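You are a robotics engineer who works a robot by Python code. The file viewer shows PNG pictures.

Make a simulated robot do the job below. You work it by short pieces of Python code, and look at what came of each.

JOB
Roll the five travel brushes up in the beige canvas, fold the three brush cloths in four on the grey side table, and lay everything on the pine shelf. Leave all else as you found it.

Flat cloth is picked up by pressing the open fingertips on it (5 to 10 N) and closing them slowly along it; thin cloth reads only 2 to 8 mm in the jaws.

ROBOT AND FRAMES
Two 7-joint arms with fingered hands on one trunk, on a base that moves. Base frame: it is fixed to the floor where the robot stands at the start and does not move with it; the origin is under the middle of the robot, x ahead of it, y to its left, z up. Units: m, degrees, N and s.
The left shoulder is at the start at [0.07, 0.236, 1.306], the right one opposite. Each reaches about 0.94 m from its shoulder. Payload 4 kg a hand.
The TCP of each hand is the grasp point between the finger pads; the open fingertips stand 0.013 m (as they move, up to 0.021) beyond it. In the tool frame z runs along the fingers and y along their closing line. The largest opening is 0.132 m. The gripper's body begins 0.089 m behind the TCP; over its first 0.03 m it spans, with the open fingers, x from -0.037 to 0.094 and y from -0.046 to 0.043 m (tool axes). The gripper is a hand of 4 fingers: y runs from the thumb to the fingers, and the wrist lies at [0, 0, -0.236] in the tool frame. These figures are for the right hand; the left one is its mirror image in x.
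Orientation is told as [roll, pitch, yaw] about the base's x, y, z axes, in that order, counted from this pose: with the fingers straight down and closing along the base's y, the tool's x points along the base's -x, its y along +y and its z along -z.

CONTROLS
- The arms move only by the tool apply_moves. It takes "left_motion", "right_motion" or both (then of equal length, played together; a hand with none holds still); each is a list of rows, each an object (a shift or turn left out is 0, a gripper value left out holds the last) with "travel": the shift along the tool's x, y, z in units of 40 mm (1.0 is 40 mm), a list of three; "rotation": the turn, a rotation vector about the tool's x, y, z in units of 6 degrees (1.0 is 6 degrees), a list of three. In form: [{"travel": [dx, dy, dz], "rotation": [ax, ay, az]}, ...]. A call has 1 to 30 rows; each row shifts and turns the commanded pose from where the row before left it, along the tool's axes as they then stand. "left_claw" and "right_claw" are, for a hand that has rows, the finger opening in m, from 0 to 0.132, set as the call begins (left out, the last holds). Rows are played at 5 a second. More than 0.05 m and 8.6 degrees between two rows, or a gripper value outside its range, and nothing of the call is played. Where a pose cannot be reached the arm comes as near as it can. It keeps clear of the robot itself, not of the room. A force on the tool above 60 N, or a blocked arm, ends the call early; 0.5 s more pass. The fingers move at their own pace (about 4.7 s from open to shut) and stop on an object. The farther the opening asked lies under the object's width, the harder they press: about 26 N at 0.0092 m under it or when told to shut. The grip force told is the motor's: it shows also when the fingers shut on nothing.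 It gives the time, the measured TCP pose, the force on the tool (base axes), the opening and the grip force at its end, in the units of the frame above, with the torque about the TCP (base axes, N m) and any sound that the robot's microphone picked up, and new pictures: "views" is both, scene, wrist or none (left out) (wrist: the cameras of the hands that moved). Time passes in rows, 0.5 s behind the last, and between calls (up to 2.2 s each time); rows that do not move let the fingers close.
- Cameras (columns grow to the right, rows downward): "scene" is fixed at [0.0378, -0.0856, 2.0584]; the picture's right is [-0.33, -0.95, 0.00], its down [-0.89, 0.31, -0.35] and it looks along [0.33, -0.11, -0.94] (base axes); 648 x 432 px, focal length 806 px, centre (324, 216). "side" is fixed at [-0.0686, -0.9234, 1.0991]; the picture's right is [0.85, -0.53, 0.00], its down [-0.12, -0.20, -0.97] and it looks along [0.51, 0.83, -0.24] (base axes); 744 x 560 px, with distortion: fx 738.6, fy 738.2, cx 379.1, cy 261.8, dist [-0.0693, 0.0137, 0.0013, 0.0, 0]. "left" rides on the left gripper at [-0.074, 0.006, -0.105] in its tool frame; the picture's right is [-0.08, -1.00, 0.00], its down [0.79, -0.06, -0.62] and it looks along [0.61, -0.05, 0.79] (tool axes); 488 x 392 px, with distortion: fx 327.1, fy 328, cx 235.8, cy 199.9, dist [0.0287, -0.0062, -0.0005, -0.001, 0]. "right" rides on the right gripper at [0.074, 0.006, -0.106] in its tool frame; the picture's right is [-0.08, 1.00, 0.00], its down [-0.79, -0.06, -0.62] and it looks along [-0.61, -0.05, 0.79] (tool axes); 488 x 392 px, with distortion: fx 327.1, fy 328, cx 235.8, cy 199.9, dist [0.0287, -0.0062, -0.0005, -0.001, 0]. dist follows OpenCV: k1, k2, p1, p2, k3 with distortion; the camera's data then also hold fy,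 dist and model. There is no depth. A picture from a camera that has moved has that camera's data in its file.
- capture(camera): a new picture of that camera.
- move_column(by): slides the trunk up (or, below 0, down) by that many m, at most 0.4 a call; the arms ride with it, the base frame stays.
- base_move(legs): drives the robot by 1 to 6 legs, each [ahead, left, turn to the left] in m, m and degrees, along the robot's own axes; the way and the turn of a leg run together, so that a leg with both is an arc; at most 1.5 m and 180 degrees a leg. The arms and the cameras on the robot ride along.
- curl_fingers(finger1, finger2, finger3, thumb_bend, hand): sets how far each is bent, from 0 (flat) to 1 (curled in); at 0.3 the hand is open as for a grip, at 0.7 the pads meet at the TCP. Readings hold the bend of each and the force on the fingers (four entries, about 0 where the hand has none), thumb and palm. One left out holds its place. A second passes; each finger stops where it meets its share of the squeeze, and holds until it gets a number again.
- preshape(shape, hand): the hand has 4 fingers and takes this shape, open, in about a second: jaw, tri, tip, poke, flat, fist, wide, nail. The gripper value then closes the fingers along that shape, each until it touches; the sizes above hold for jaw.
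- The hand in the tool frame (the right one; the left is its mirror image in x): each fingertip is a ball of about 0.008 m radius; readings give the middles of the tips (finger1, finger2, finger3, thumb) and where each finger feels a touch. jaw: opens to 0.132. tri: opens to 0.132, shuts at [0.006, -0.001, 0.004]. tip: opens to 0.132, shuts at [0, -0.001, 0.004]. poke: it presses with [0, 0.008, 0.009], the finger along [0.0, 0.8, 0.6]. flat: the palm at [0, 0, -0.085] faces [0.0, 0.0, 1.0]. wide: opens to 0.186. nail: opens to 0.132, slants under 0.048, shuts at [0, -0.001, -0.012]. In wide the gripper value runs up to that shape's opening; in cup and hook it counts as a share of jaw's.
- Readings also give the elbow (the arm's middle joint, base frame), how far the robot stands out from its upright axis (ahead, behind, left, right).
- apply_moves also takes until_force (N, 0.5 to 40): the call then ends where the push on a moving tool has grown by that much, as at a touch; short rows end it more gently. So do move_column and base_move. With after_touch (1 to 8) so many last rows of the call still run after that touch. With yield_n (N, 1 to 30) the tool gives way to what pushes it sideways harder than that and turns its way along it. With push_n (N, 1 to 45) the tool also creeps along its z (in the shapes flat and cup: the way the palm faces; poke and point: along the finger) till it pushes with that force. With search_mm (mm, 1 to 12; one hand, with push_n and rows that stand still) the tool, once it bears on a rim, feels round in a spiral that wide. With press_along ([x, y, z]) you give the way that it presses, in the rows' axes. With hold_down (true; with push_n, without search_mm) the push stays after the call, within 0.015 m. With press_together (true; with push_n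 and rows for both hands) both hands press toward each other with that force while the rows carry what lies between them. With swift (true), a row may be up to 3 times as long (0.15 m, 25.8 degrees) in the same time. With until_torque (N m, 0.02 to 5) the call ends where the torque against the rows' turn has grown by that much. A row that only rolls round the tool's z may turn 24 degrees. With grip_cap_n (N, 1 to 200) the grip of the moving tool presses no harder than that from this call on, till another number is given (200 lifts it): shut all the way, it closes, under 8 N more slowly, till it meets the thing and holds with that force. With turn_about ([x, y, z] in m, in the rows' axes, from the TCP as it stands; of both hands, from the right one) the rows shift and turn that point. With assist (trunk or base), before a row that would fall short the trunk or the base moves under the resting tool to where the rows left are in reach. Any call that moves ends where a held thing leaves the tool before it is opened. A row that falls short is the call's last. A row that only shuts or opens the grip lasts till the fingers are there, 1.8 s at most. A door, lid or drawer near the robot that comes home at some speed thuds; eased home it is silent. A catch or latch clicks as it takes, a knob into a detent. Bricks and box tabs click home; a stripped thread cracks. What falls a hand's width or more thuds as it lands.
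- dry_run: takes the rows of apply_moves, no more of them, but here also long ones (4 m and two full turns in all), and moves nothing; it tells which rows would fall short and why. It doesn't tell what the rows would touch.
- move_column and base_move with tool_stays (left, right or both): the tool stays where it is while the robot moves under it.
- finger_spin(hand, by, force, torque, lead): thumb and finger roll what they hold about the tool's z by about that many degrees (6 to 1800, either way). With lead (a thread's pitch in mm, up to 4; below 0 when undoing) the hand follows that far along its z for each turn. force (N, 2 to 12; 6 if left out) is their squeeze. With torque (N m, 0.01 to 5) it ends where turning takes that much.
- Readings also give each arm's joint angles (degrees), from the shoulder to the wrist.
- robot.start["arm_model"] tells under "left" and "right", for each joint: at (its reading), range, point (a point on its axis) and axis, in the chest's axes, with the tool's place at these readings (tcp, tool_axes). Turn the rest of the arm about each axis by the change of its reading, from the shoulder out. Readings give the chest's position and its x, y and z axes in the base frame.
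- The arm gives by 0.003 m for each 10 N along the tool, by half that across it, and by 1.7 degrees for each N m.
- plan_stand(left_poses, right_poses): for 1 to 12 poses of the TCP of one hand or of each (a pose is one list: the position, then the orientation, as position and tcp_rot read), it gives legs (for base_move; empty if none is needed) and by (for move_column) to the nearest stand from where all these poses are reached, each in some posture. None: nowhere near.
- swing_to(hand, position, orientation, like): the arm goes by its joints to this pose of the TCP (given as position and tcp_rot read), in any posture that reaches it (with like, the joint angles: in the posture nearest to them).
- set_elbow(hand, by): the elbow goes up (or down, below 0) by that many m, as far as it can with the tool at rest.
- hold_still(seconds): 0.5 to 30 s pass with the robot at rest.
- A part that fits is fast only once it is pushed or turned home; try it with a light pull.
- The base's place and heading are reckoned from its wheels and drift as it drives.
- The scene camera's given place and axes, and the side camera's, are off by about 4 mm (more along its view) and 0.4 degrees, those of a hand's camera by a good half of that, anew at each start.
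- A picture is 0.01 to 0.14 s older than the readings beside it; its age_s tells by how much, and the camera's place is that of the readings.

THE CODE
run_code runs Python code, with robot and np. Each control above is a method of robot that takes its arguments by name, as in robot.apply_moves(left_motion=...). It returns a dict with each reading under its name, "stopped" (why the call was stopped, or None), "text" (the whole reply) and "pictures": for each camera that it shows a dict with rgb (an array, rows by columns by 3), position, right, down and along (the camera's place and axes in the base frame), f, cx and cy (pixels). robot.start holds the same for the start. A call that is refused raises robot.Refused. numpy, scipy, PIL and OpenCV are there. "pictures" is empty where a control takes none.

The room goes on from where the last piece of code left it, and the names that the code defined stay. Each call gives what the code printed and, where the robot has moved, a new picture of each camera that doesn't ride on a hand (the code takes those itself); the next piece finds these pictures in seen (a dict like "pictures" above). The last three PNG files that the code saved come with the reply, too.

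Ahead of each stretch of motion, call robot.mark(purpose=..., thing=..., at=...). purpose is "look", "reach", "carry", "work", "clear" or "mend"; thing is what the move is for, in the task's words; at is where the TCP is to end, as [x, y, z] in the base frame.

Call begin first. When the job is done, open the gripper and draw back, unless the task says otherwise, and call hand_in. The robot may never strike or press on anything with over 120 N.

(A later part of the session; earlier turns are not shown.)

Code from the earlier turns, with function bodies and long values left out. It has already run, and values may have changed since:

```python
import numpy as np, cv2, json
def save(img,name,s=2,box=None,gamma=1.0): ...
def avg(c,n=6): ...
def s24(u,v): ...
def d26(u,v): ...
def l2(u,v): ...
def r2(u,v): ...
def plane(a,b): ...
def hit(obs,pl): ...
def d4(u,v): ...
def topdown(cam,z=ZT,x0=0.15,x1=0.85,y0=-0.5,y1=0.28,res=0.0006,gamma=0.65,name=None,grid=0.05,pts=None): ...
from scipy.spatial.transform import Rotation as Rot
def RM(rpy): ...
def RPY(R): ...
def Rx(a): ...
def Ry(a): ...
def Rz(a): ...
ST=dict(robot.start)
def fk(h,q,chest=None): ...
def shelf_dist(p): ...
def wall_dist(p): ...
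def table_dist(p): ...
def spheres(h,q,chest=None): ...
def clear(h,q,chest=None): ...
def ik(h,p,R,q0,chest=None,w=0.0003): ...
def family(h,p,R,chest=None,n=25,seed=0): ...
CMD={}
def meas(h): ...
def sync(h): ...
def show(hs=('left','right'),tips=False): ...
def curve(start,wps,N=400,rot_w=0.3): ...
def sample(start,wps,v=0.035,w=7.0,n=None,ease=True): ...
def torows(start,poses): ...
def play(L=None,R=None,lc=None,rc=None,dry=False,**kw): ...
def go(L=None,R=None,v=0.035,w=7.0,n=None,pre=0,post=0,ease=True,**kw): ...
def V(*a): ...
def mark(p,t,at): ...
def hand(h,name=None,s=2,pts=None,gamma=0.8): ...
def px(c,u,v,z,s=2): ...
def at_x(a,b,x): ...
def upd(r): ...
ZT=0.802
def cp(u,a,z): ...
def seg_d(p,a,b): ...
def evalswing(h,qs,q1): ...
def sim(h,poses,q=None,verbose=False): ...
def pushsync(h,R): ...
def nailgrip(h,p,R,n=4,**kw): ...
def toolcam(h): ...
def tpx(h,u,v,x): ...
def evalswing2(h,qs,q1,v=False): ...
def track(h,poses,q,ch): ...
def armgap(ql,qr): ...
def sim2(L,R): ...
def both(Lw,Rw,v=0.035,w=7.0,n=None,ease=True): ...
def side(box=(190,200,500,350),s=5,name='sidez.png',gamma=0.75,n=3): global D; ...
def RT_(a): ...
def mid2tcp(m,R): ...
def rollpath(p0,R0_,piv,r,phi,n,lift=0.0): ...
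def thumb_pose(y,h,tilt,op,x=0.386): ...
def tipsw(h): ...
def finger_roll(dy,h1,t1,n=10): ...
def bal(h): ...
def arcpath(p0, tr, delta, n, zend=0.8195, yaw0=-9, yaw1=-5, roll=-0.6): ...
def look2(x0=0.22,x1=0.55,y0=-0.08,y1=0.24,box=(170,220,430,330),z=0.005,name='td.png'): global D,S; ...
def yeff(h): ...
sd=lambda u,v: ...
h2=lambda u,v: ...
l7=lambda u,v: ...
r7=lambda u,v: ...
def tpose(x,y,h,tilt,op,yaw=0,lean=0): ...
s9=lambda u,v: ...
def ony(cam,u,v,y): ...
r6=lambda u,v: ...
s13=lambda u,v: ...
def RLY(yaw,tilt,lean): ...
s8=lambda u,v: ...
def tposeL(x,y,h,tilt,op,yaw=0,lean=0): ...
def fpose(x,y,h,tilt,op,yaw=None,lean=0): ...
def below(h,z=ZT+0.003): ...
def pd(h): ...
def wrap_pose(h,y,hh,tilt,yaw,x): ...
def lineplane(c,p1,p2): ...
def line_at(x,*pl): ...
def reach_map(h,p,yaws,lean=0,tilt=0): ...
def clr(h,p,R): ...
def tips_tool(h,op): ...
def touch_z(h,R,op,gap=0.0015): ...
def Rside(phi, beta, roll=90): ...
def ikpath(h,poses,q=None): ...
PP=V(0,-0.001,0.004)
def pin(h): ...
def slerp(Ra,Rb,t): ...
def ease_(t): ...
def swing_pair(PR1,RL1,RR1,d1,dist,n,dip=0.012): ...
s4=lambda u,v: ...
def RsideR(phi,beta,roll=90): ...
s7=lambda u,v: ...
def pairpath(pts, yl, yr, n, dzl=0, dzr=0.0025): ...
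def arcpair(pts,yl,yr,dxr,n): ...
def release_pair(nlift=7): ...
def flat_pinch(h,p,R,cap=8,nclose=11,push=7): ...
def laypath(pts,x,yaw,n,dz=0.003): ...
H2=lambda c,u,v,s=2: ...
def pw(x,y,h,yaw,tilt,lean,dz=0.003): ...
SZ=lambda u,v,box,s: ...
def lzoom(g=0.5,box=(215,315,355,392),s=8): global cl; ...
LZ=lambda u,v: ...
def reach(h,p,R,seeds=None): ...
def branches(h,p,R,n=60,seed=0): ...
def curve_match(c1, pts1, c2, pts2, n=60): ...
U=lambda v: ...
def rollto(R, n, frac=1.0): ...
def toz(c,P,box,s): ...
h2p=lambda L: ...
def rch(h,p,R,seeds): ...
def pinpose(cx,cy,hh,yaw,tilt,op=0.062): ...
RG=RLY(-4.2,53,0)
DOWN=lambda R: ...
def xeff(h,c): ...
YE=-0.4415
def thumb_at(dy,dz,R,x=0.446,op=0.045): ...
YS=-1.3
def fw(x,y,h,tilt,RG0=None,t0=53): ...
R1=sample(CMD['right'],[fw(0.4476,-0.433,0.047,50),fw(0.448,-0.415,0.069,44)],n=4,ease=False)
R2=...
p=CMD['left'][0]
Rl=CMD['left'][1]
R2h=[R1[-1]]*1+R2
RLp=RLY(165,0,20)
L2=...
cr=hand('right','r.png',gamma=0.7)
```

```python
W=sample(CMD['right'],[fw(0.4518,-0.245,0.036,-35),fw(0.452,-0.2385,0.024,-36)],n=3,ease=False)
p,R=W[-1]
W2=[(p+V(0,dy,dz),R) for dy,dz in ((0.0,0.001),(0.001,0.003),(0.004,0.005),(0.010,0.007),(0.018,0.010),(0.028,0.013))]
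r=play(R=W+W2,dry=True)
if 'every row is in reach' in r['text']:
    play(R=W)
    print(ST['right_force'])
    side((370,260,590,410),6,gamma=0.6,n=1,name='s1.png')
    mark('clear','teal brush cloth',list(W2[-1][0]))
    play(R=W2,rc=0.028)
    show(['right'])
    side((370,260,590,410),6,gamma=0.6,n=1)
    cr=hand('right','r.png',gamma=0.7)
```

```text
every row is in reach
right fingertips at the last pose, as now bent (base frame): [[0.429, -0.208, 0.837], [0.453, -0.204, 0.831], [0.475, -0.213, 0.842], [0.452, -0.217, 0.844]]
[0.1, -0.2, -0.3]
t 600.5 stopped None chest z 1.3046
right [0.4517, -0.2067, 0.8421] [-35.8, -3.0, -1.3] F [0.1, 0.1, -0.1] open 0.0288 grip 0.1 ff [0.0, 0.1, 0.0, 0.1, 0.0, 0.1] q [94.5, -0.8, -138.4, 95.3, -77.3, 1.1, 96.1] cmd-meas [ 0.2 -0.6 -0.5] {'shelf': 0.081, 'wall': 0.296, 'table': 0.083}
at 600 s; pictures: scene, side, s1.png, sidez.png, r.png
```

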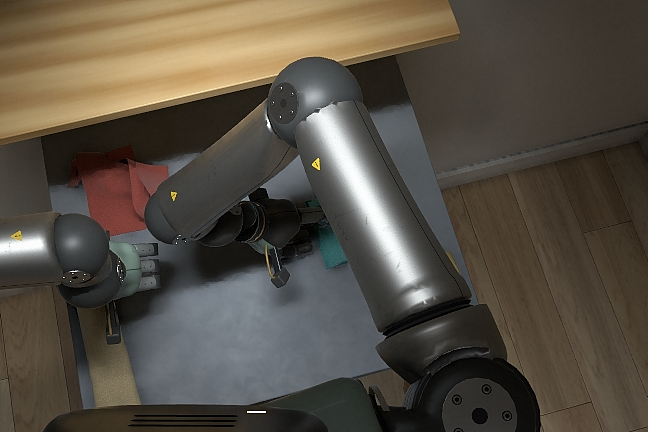

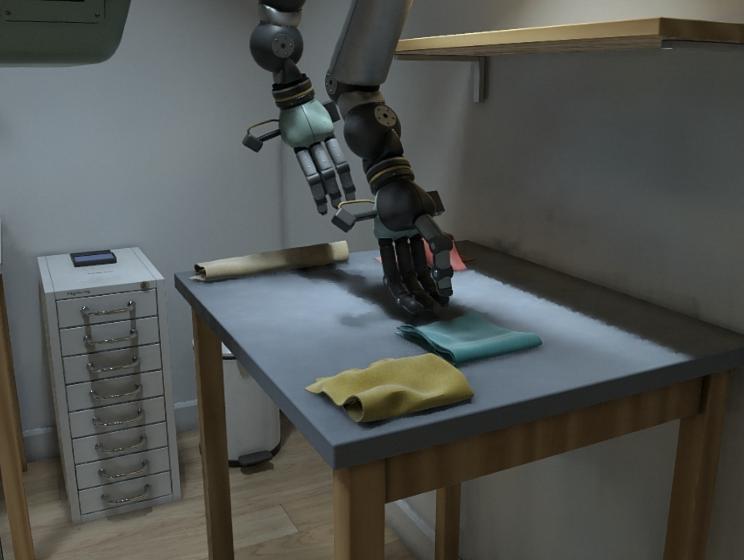

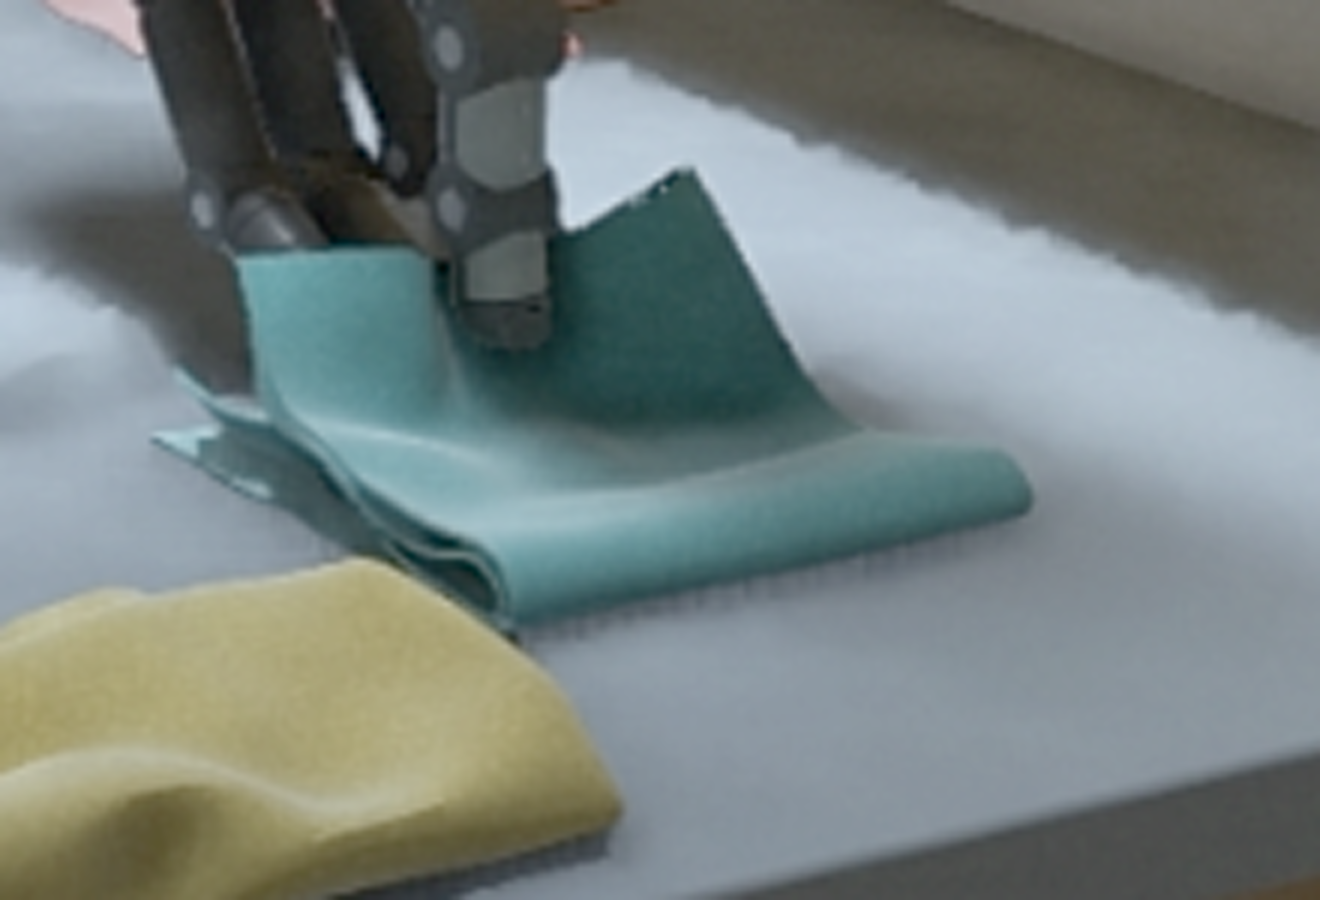

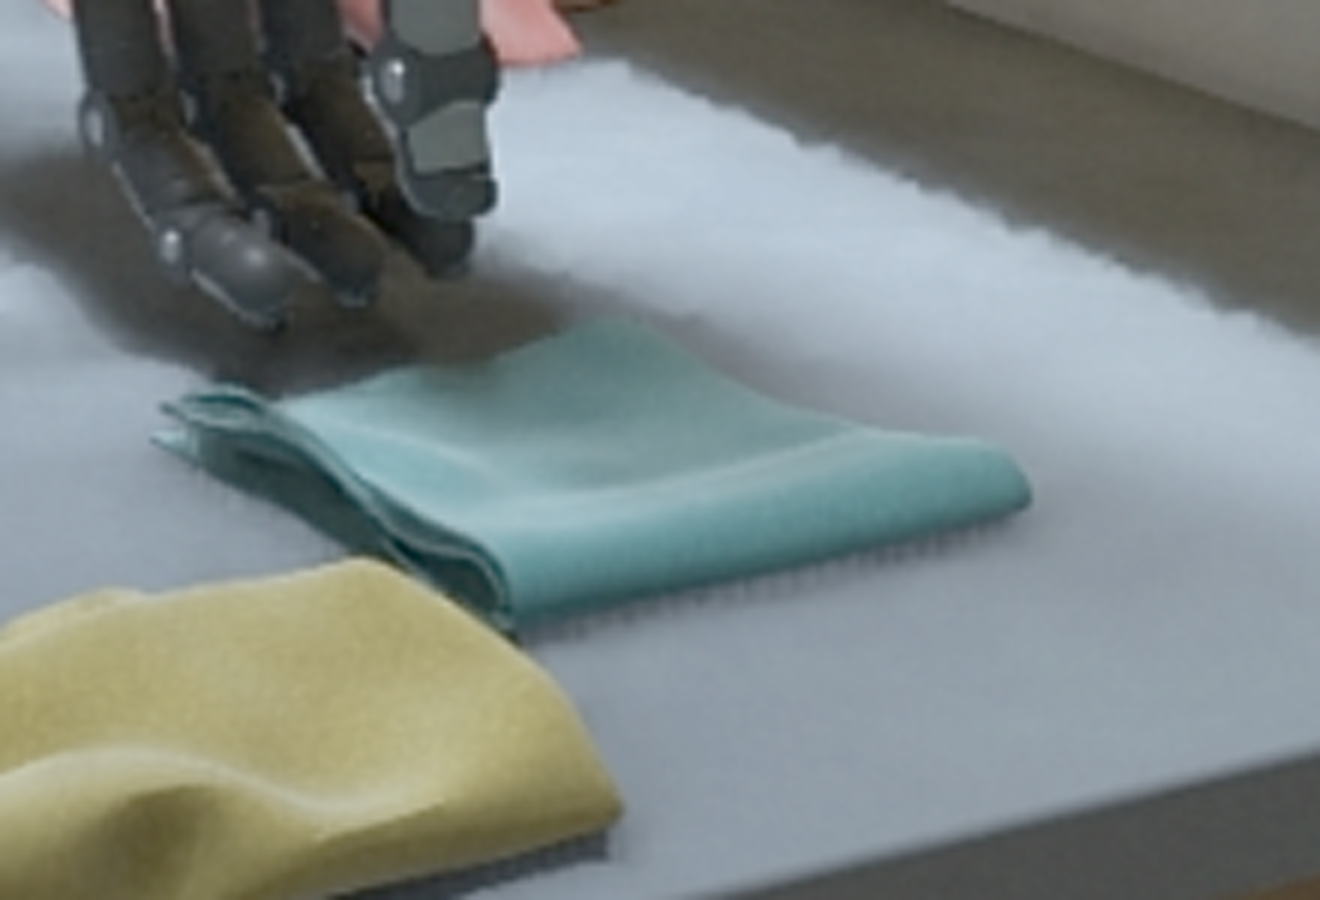

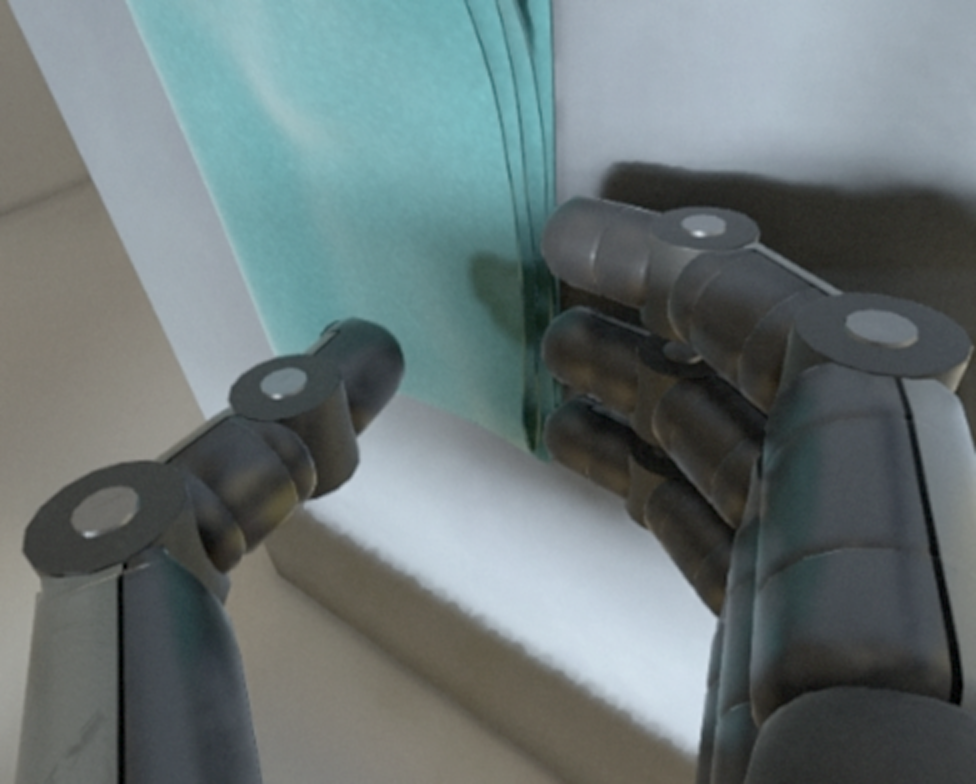

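```python
S=avg('scene',4);save(S['rgb'],'scene.png',2,gamma=0.8)
topdown(S,ZT+0.003,0.18,0.84,-0.5,0.26,0.0007,name='top.png',grid=0.05)
side((150,120,560,380),3)
show()
```

```text
t 600.5 stopped None chest z 1.3046
left [0.4585, 0.0869, 0.9261] [-5.2, 19.5, 164.4] F [-1.0, 0.3, -1.2] open 0.0615 grip 0.0 ff [0.0, 0.0, 0.1, 0.1, 0.0, 0.0] q [97.9, 22.1, -115.1, 124.0, -71.0, -26.0, 85.4] cmd-meas [ 1.5 -1.9  3.9] {'shelf': 0.14, 'wall': 0.341, 'table': 0.18}
right [0.4517, -0.2067, 0.8421] [-35.8, -3.0, -1.3] F [0.1, 0.1, -0.1] open 0.0288 grip 0.1 ff [0.0, 0.1, 0.0, 0.1, 0.0, 0.1] q [94.5, -0.8, -138.4, 95.3, -77.3, 1.1, 96.1] cmd-meas [ 0.2 -0.6 -0.5] {'shelf': 0.081, 'wall': 0.296, 'table': 0.083}
at 600 s; pictures: scene.png, top.png, sidez.png
```

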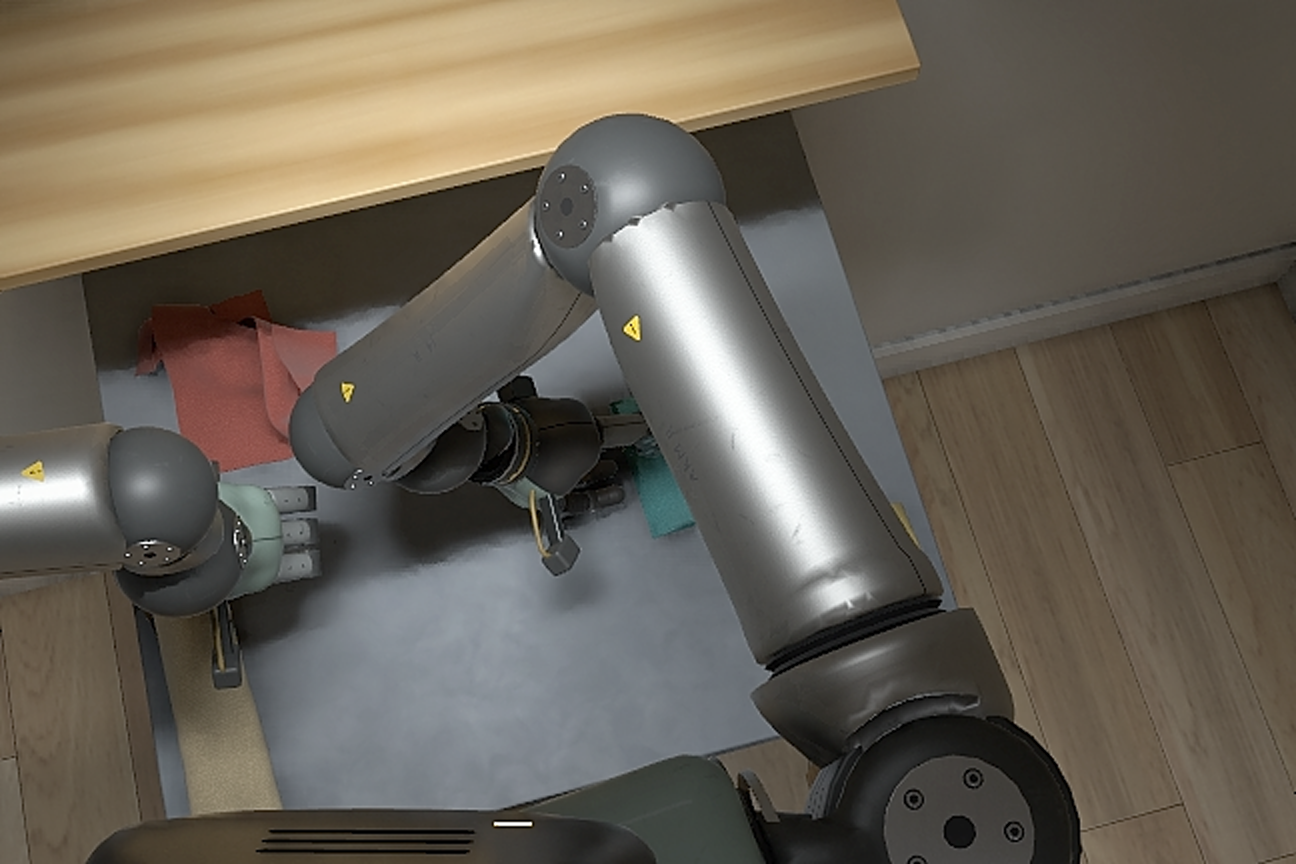

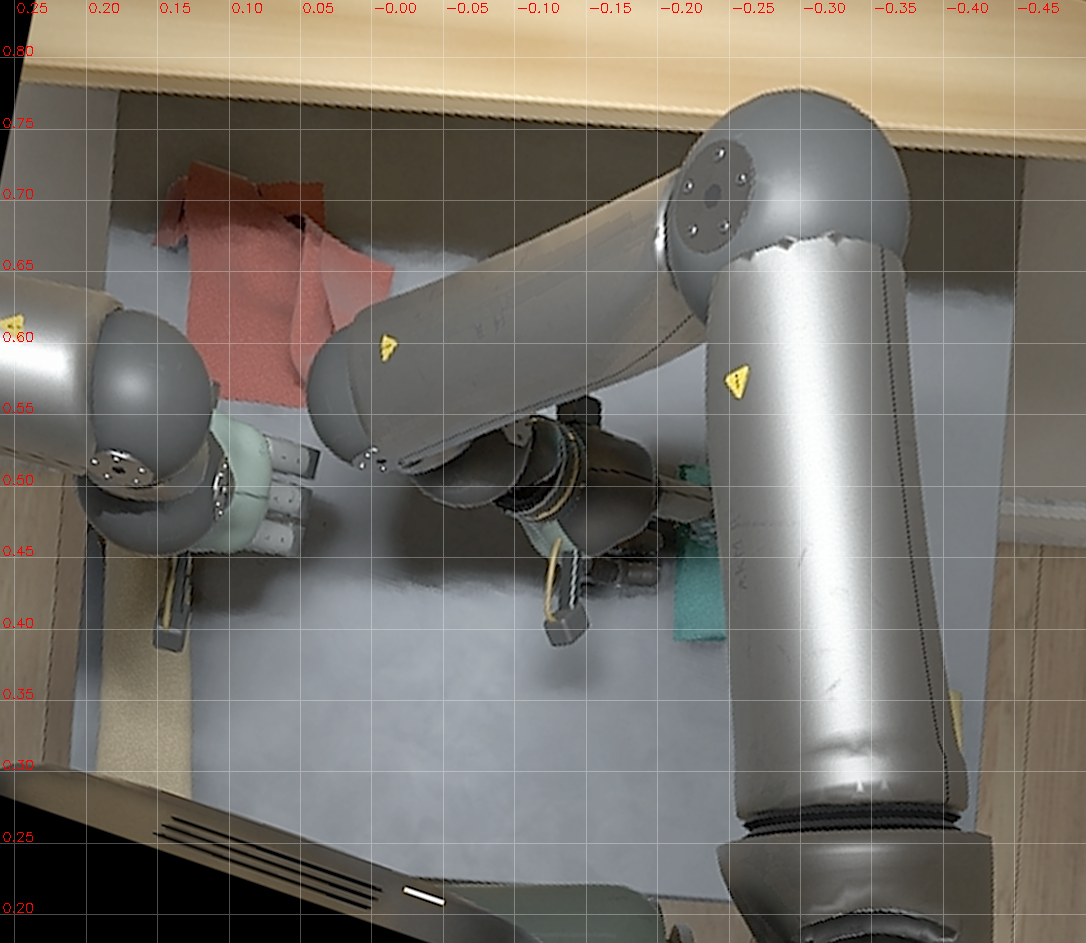

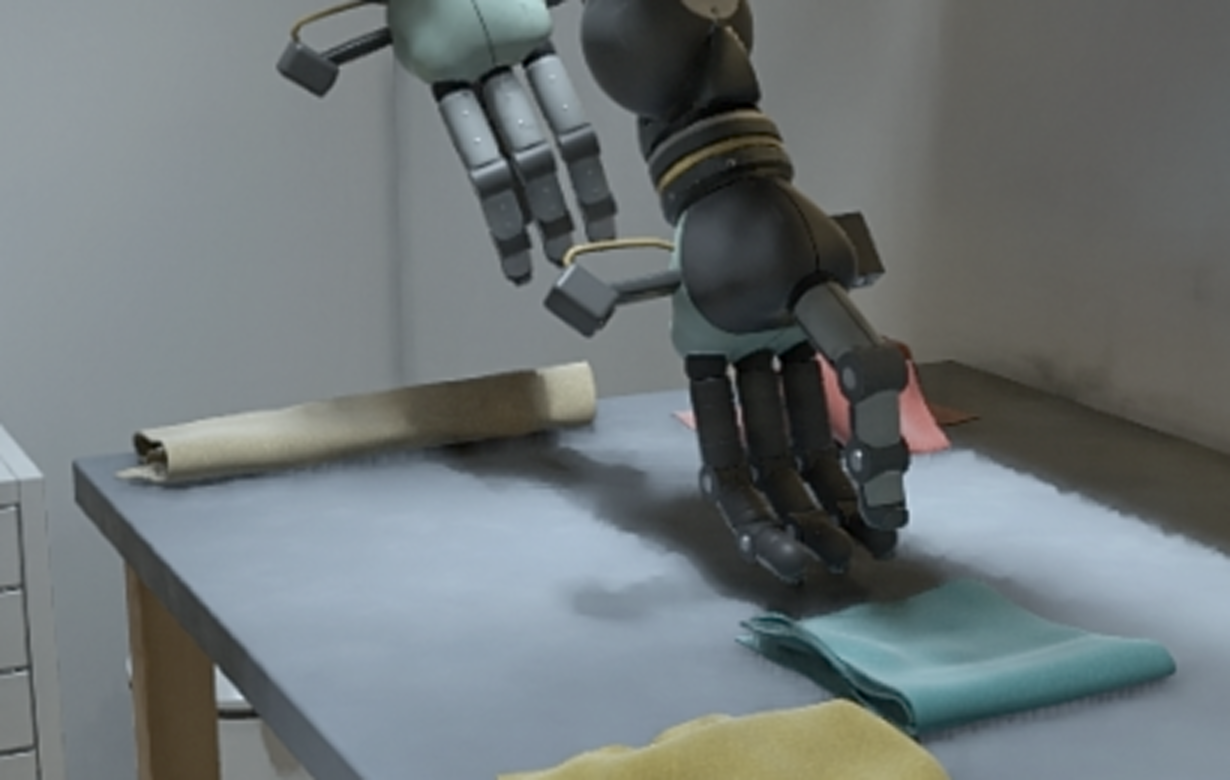

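```python
cR=hand('right','right.png');cL=hand('left','left.png')
topdown(cR,ZT+0.008,0.33,0.72,-0.5,-0.12,0.0005,name='top.png',grid=0.025)
print(PP,YE,YS)
```

```text
[ 0.    -0.001  0.004] -0.4415 -1.3
at 600 s; pictures: right.png, left.png, top.png
```

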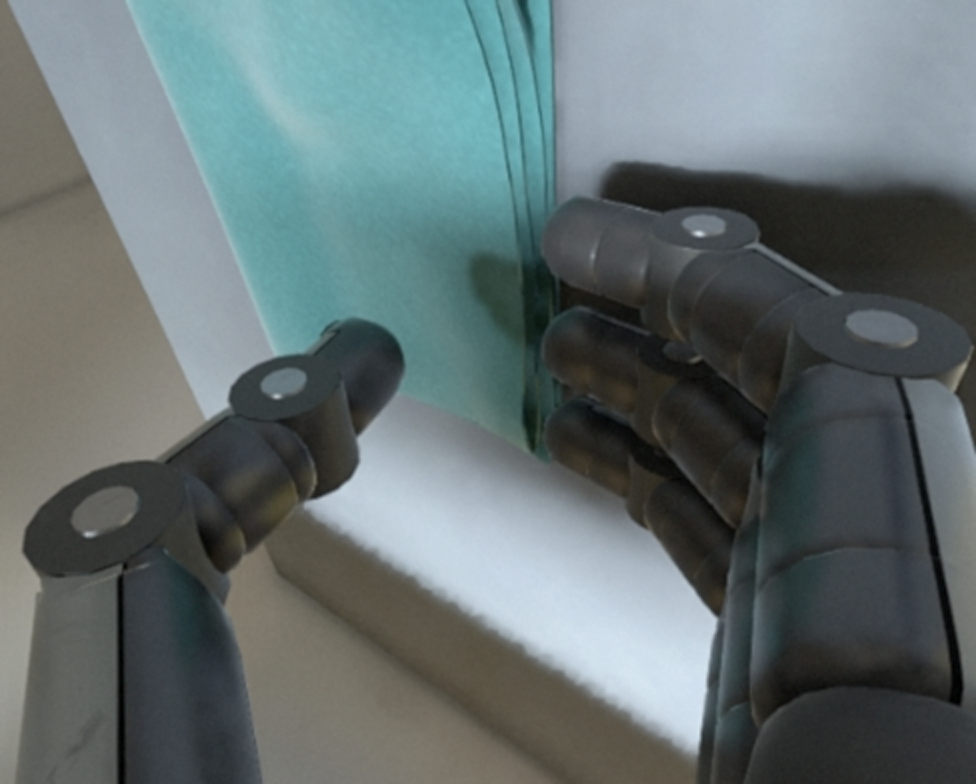

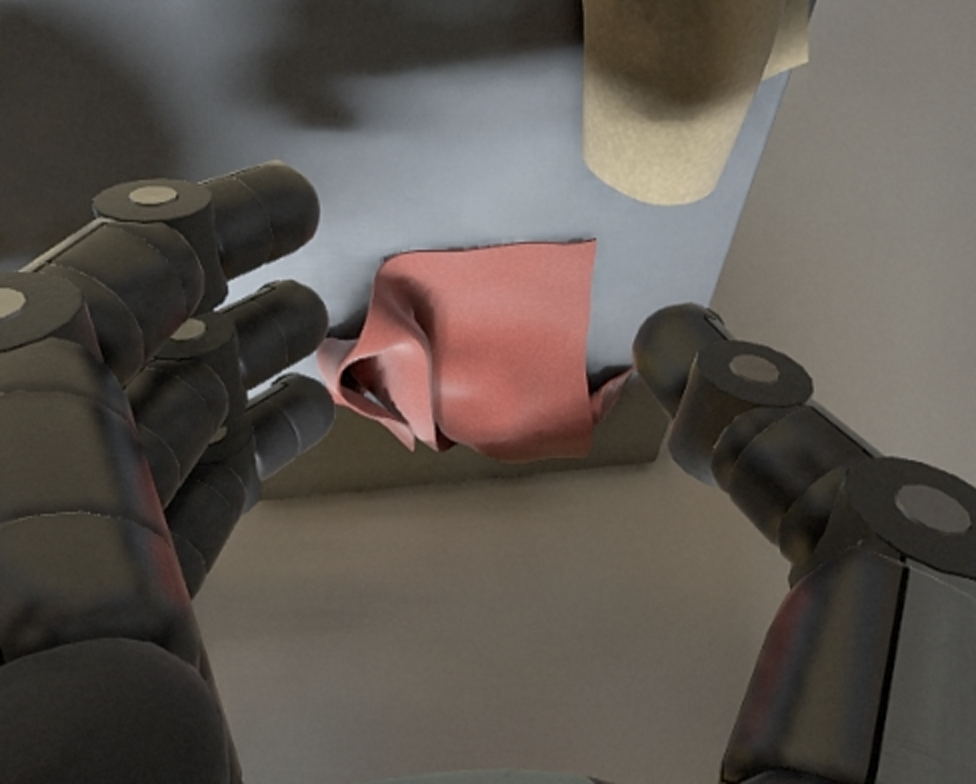

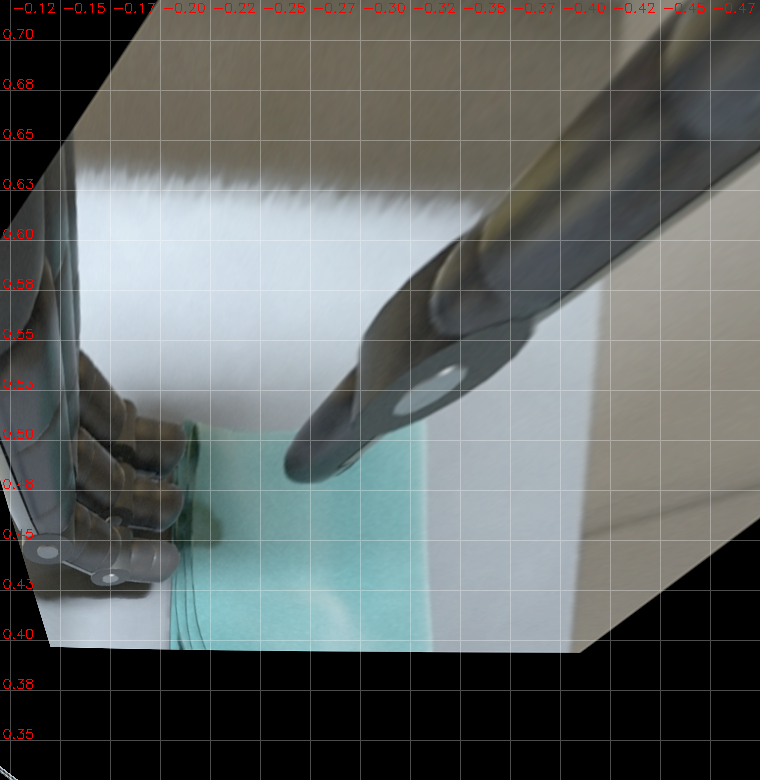

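```python
def pinR(cx,cy,hh,yaw,lean,op=0.05,tilt0=0):
    # right hand: finger1 and thumb level, hand leaning back toward the robot
    f=V(0.023,op/2+0.008,0.0055);t=V(0,-(op/2+0.0095),0.004)
    R=Rz(yaw)@RLY(0,0,lean)
    l=R@(f-t);a=np.arcsin(l[2]/np.linalg.norm(l));ax=U(np.cross(l,V(0,0,1)))
    R=Rot.from_rotvec(-a*ax).as_matrix()@R
    return V(cx,cy,ZT+hh)-R@((f+t)/2),R
for lean in (20,26,30):
    a=pinR(0.452,-0.262,0.035,2,lean);b=pinR(0.452,-0.262,0.016,2,lean);c=pinR(0.594,-0.399,0.016,-4.2,lean)
    f=V(0.023,0.033,0.0055);t=V(0,-0.0345,0.004)
    print(lean,RPY(a[1]),(b[0]+b[1]@f).round(3),(b[0]+b[1]@t).round(3))
    P1=sample(CMD['right'],[(V(0.452,-0.225,0.856),slerp(CMD['right'][1],a[1],0.45)),a,b])
    q=sim('right',P1);q=sim('right',sample(b,[c],n=12),q)
    g=thumb_at(-0.015-0.0106,-0.033,RG,x=0.594);print(rch('right',g[0],g[1],[q]))
```

```text
20 [  7.48313555 -17.61712067  -0.41621589] [ 0.44  -0.228  0.818] [ 0.464 -0.296  0.818]
sim right end q [ 101.   52. -145.  118.  -27.  -24.   51.] err 0.0 {'shelf': 0.08, 'wall': 0.294, 'table': 0.08}
sim right end q [  99.   50. -144.   85.  -26.    3.   43.] err 0.0 {'shelf': -0.006, 'wall': 0.153, 'table': 0.08}
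([57.0, 37.0, -119.0, 10.0, -0.0, 85.0, 46.0], 0.254, 0.112)
26 [  9.61313506 -23.06390654  -2.00045728] [ 0.441 -0.228  0.818] [ 0.463 -0.296  0.818]
sim right end q [  98.   57. -145.  121.  -20.  -30.   44.] err 0.0 {'shelf': 0.08, 'wall': 0.295, 'table': 0.074}
sim right end q [  98.   55. -143.   89.  -20.   -3.   41.] err 0.0 {'shelf': 0.021, 'wall': 0.164, 'table': 0.074}
([57.0, 37.0, -119.0, 10.0, -0.0, 85.0, 46.0], 0.254, 0.112)
30 [ 11.14146884 -26.707247    -3.30635009] [ 0.441 -0.228  0.818] [ 0.463 -0.296  0.818]
sim right end q [  96.   60. -145.  122.  -14.  -33.   38.] err 0.0 {'shelf': 0.081, 'wall': 0.295, 'table': 0.067}
sim right end q [  97.   58. -142.   91.  -16.   -6.   39.] err 0.0 {'shelf': 0.04, 'wall': 0.171, 'table': 0.067}
([57.0, 37.0, -119.0, 10.0, -0.0, 85.0, 46.0], 0.254, 0.112)
at 600 s; pictures: none, as the robot has not moved
```

```python
a=pinR(0.450,-0.268,0.040,2,30);b=pinR(0.450,-0.268,0.019,2,30)
P1=sample(CMD['right'],[(V(0.450,-0.232,0.858),slerp(CMD['right'][1],a[1],0.5)),a,b],n=13)
Lp=[CMD['left']]*len(P1);sim2(Lp,P1)
for p,R in P1:
    T=np.array([p+R@v for v in (V(0.023,0.033,0.0055),V(-0.023,0.033,0.0055),V(0,-0.0345,0.004))]);print(T[:,1].round(3),(T[:,2]-ZT).round(3))
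r=play(R=P1,dry=True)
```

```text
gap 0.03 shelf 0.08 table 0.07 err 0.0 [  98.   21. -115.  123.  -71.  -25.   85.] [  96.   62. -145.  122.  -14.  -32.   37.]
[-0.184 -0.185 -0.24 ] [0.017 0.02  0.058]
[-0.186 -0.187 -0.244] [0.022 0.027 0.06 ]
[-0.189 -0.189 -0.249] [0.027 0.034 0.062]
[-0.193 -0.193 -0.255] [0.032 0.04  0.062]
[-0.197 -0.196 -0.26 ] [0.035 0.045 0.062]
[-0.201 -0.201 -0.266] [0.037 0.049 0.06 ]
[-0.207 -0.207 -0.273] [0.039 0.052 0.057]
[-0.215 -0.215 -0.282] [0.04  0.055 0.054]
[-0.223 -0.224 -0.291] [0.041 0.058 0.051]
[-0.23  -0.231 -0.298] [0.041 0.059 0.047]
[-0.234 -0.236 -0.302] [0.04  0.06  0.042]
[-0.234 -0.236 -0.302] [0.03  0.051 0.03 ]
[-0.234 -0.236 -0.302] [0.019 0.04  0.019]
every row is in reach
right fingertips at the last pose, as now bent (base frame): [[0.44, -0.245, 0.82], [0.46, -0.246, 0.83], [0.481, -0.247, 0.84], [0.461, -0.292, 0.823]]
at 600 s; pictures: scene, side
```

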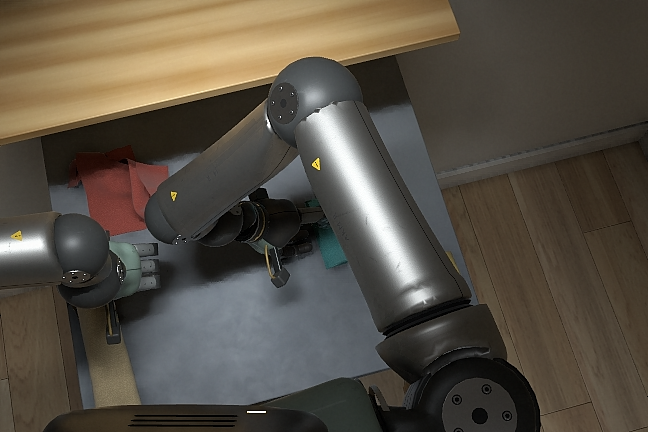

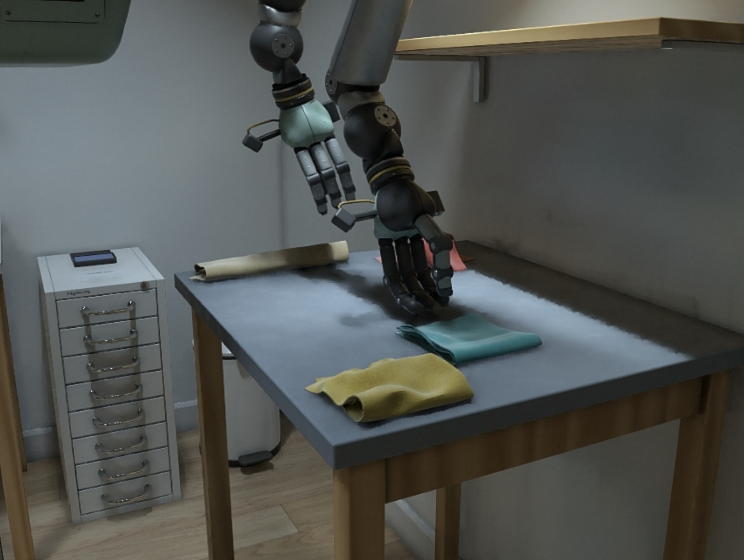

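```python
a=pinR(0.450,-0.268,0.045,2,30);b=pinR(0.450,-0.268,0.019,2,30)
P1=sample(CMD['right'],[(V(0.450,-0.228,0.868),slerp(CMD['right'][1],a[1],0.45)),a,b],n=13)
mark('reach','folded teal cloth',b[0])
play(R=P1,rc=0.05);show(['right'],True);print(tipsw('right'))
cR=hand('right','right.png',pts=below('right'))
side((280,220,600,440),4)
```

```text
t 604.2 stopped None chest z 1.3047
right [0.4586, -0.2683, 0.8305] [11.0, -26.6, -3.1] F [-0.1, 0.2, 0.0] open 0.0498 grip 0.1 ff [0.0, 0.1, 0.0, 0.0, 0.1, 0.1] q [79.9, 68.6, -122.8, 122.7, -23.1, -34.3, 32.0] cmd-meas [-0.5 -0.3 -0. ] {'shelf': 0.158, 'wall': 0.325, 'table': 0.071}
   tips [[0.0228, 0.033, 0.0044], [0.0002, 0.0327, 0.0047], [-0.0226, 0.0332, 0.0048], [0.0, -0.0343, 0.0043]] bend [0.55, 0.55, 0.55, 0.55]
[[ 0.4392 -0.234   0.0201]
 [ 0.4595 -0.2353  0.0299]
 [ 0.4799 -0.2359  0.0401]
 [ 0.4616 -0.3014  0.0189]]
at 604 s; pictures: scene, side, right.png, sidez.png
```

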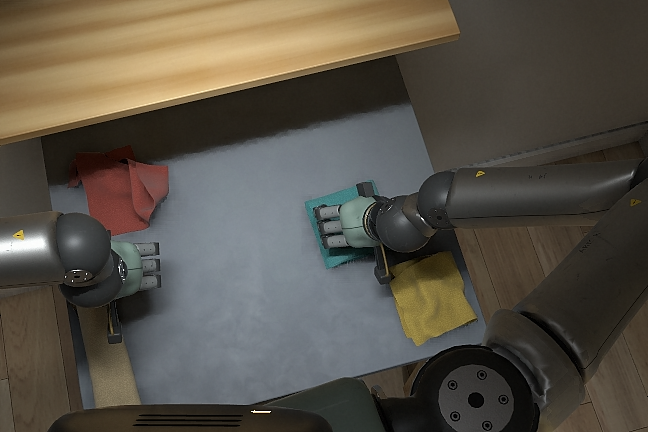

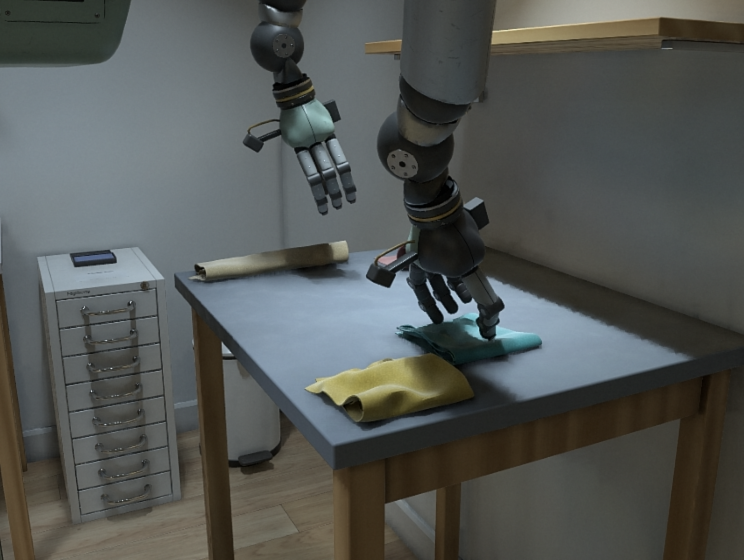

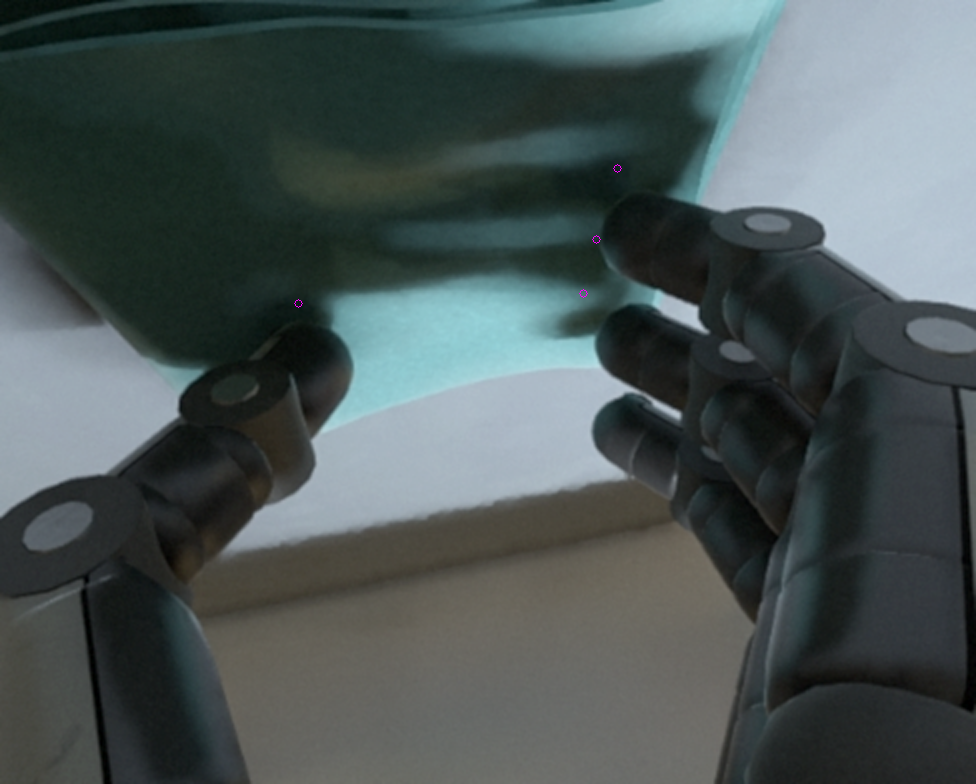

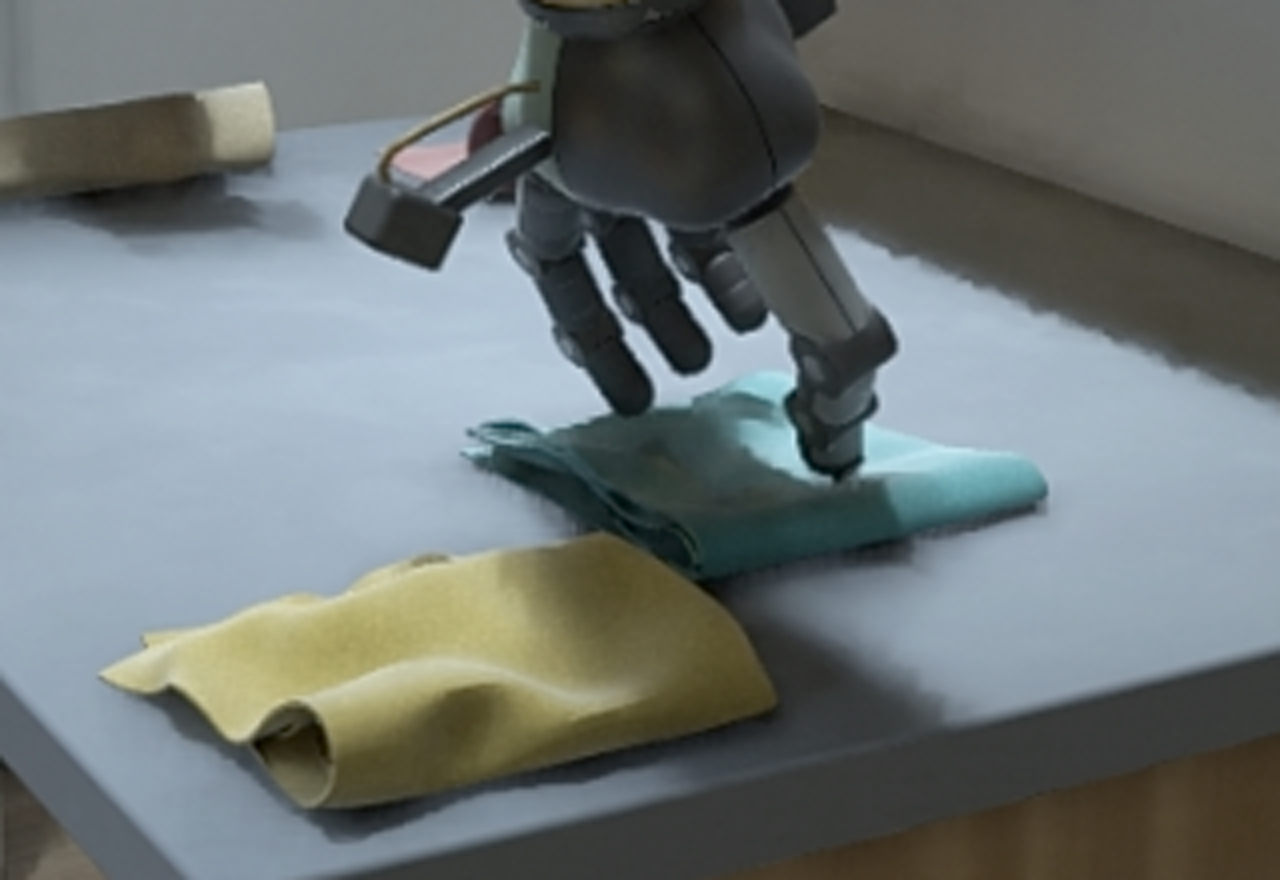

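```python
b=CMD['right'];Rb=Rx(-0.8)@b[1]
c=pinR(0.597,-0.338,0.019,-4,30);c=(c[0],Rx(-0.8)@c[1])
pre=[(b[0]+V(0,0,-0.002*k),slerp(b[1],Rb,k/2)) for k in (1,2)];pre+= [pre[-1]]*3
c=(c[0]+V(0,0,-0.004),c[1])
P1=pre+sample(pre[-1],[c],n=12)
sim('right',P1)
mark('work','folded teal cloth',c[0])
play(R=P1,push_n=4.0,press_along=DOWN(b[1]));show(['right'],True);print(tipsw('right'))
pushsync('right',c[1])
cR=hand('right','right.png')
side((280,220,700,440),3)
```

```text
sim right end q [  82.   58. -118.   94.  -28.  -16.   36.] err 0.0 {'shelf': 0.035, 'wall': 0.173, 'table': 0.066}
t 608.1 stopped None chest z 1.3047
right [0.6052, -0.3382, 0.8251] [10.6, -26.7, -8.9] F [-0.5, 0.5, 3.0] open 0.0504 grip 0.1 ff [0.0, 0.0, 0.1, 0.0, 0.1, 0.0] q [80.2, 59.1, -114.7, 95.1, -29.3, -17.0, 35.0] cmd-meas [0. 0. 0.] {'shelf': 0.036, 'wall': 0.175, 'table': 0.067}
   tips [[0.0239, 0.0329, 0.0063], [0.0002, 0.0327, 0.0047], [-0.0226, 0.0332, 0.0048], [0.0003, -0.0355, 0.0033]] bend [0.55, 0.55, 0.55, 0.55]
[[ 0.5894 -0.3018  0.0122]
 [ 0.6095 -0.3055  0.0243]
 [ 0.6297 -0.3081  0.0345]
 [ 0.604  -0.3727  0.0142]]
at 608 s; pictures: scene, side, right.png, sidez.png
```

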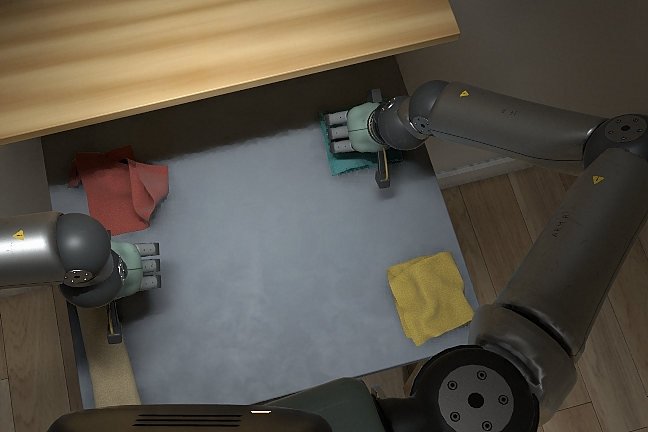

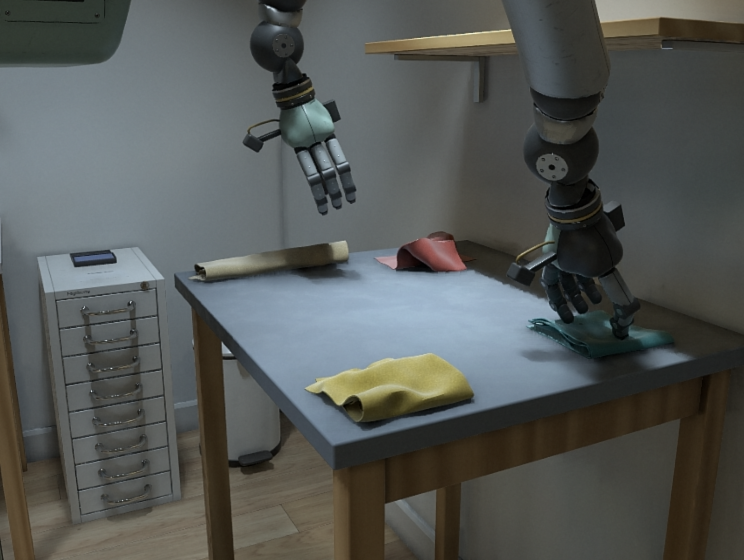

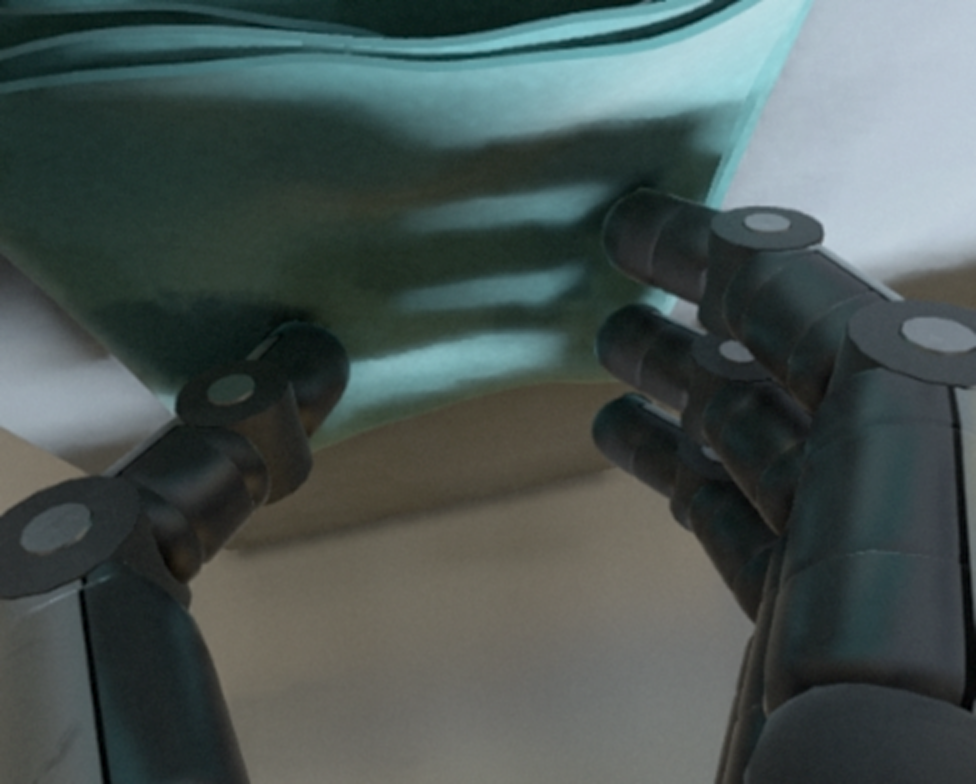

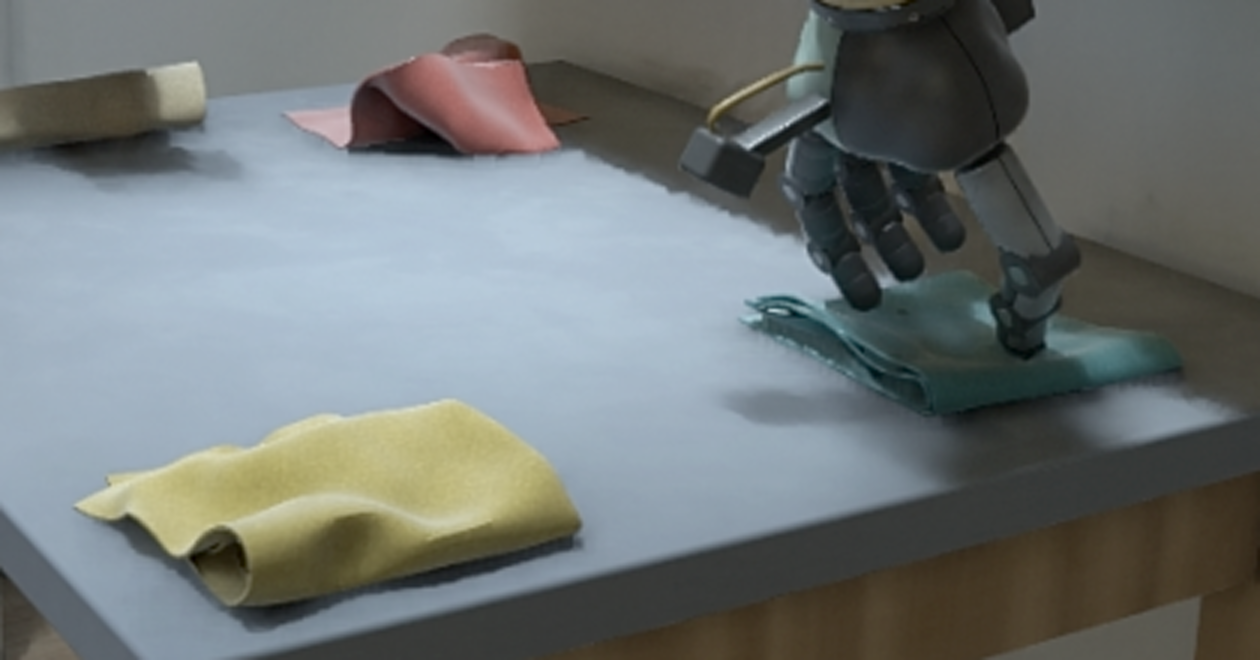

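```python
S=avg('scene',8);save(S['rgb'],'scene.png',8,box=(50,130,190,250),gamma=0.7)
side((365,215,495,285),10,n=8)
cL=avg('left',6);save(cL['rgb'],'left.png',6,box=(145,100,335,245),gamma=0.75)
```

```text
at 608 s; pictures: scene.png, sidez.png, left.png
```

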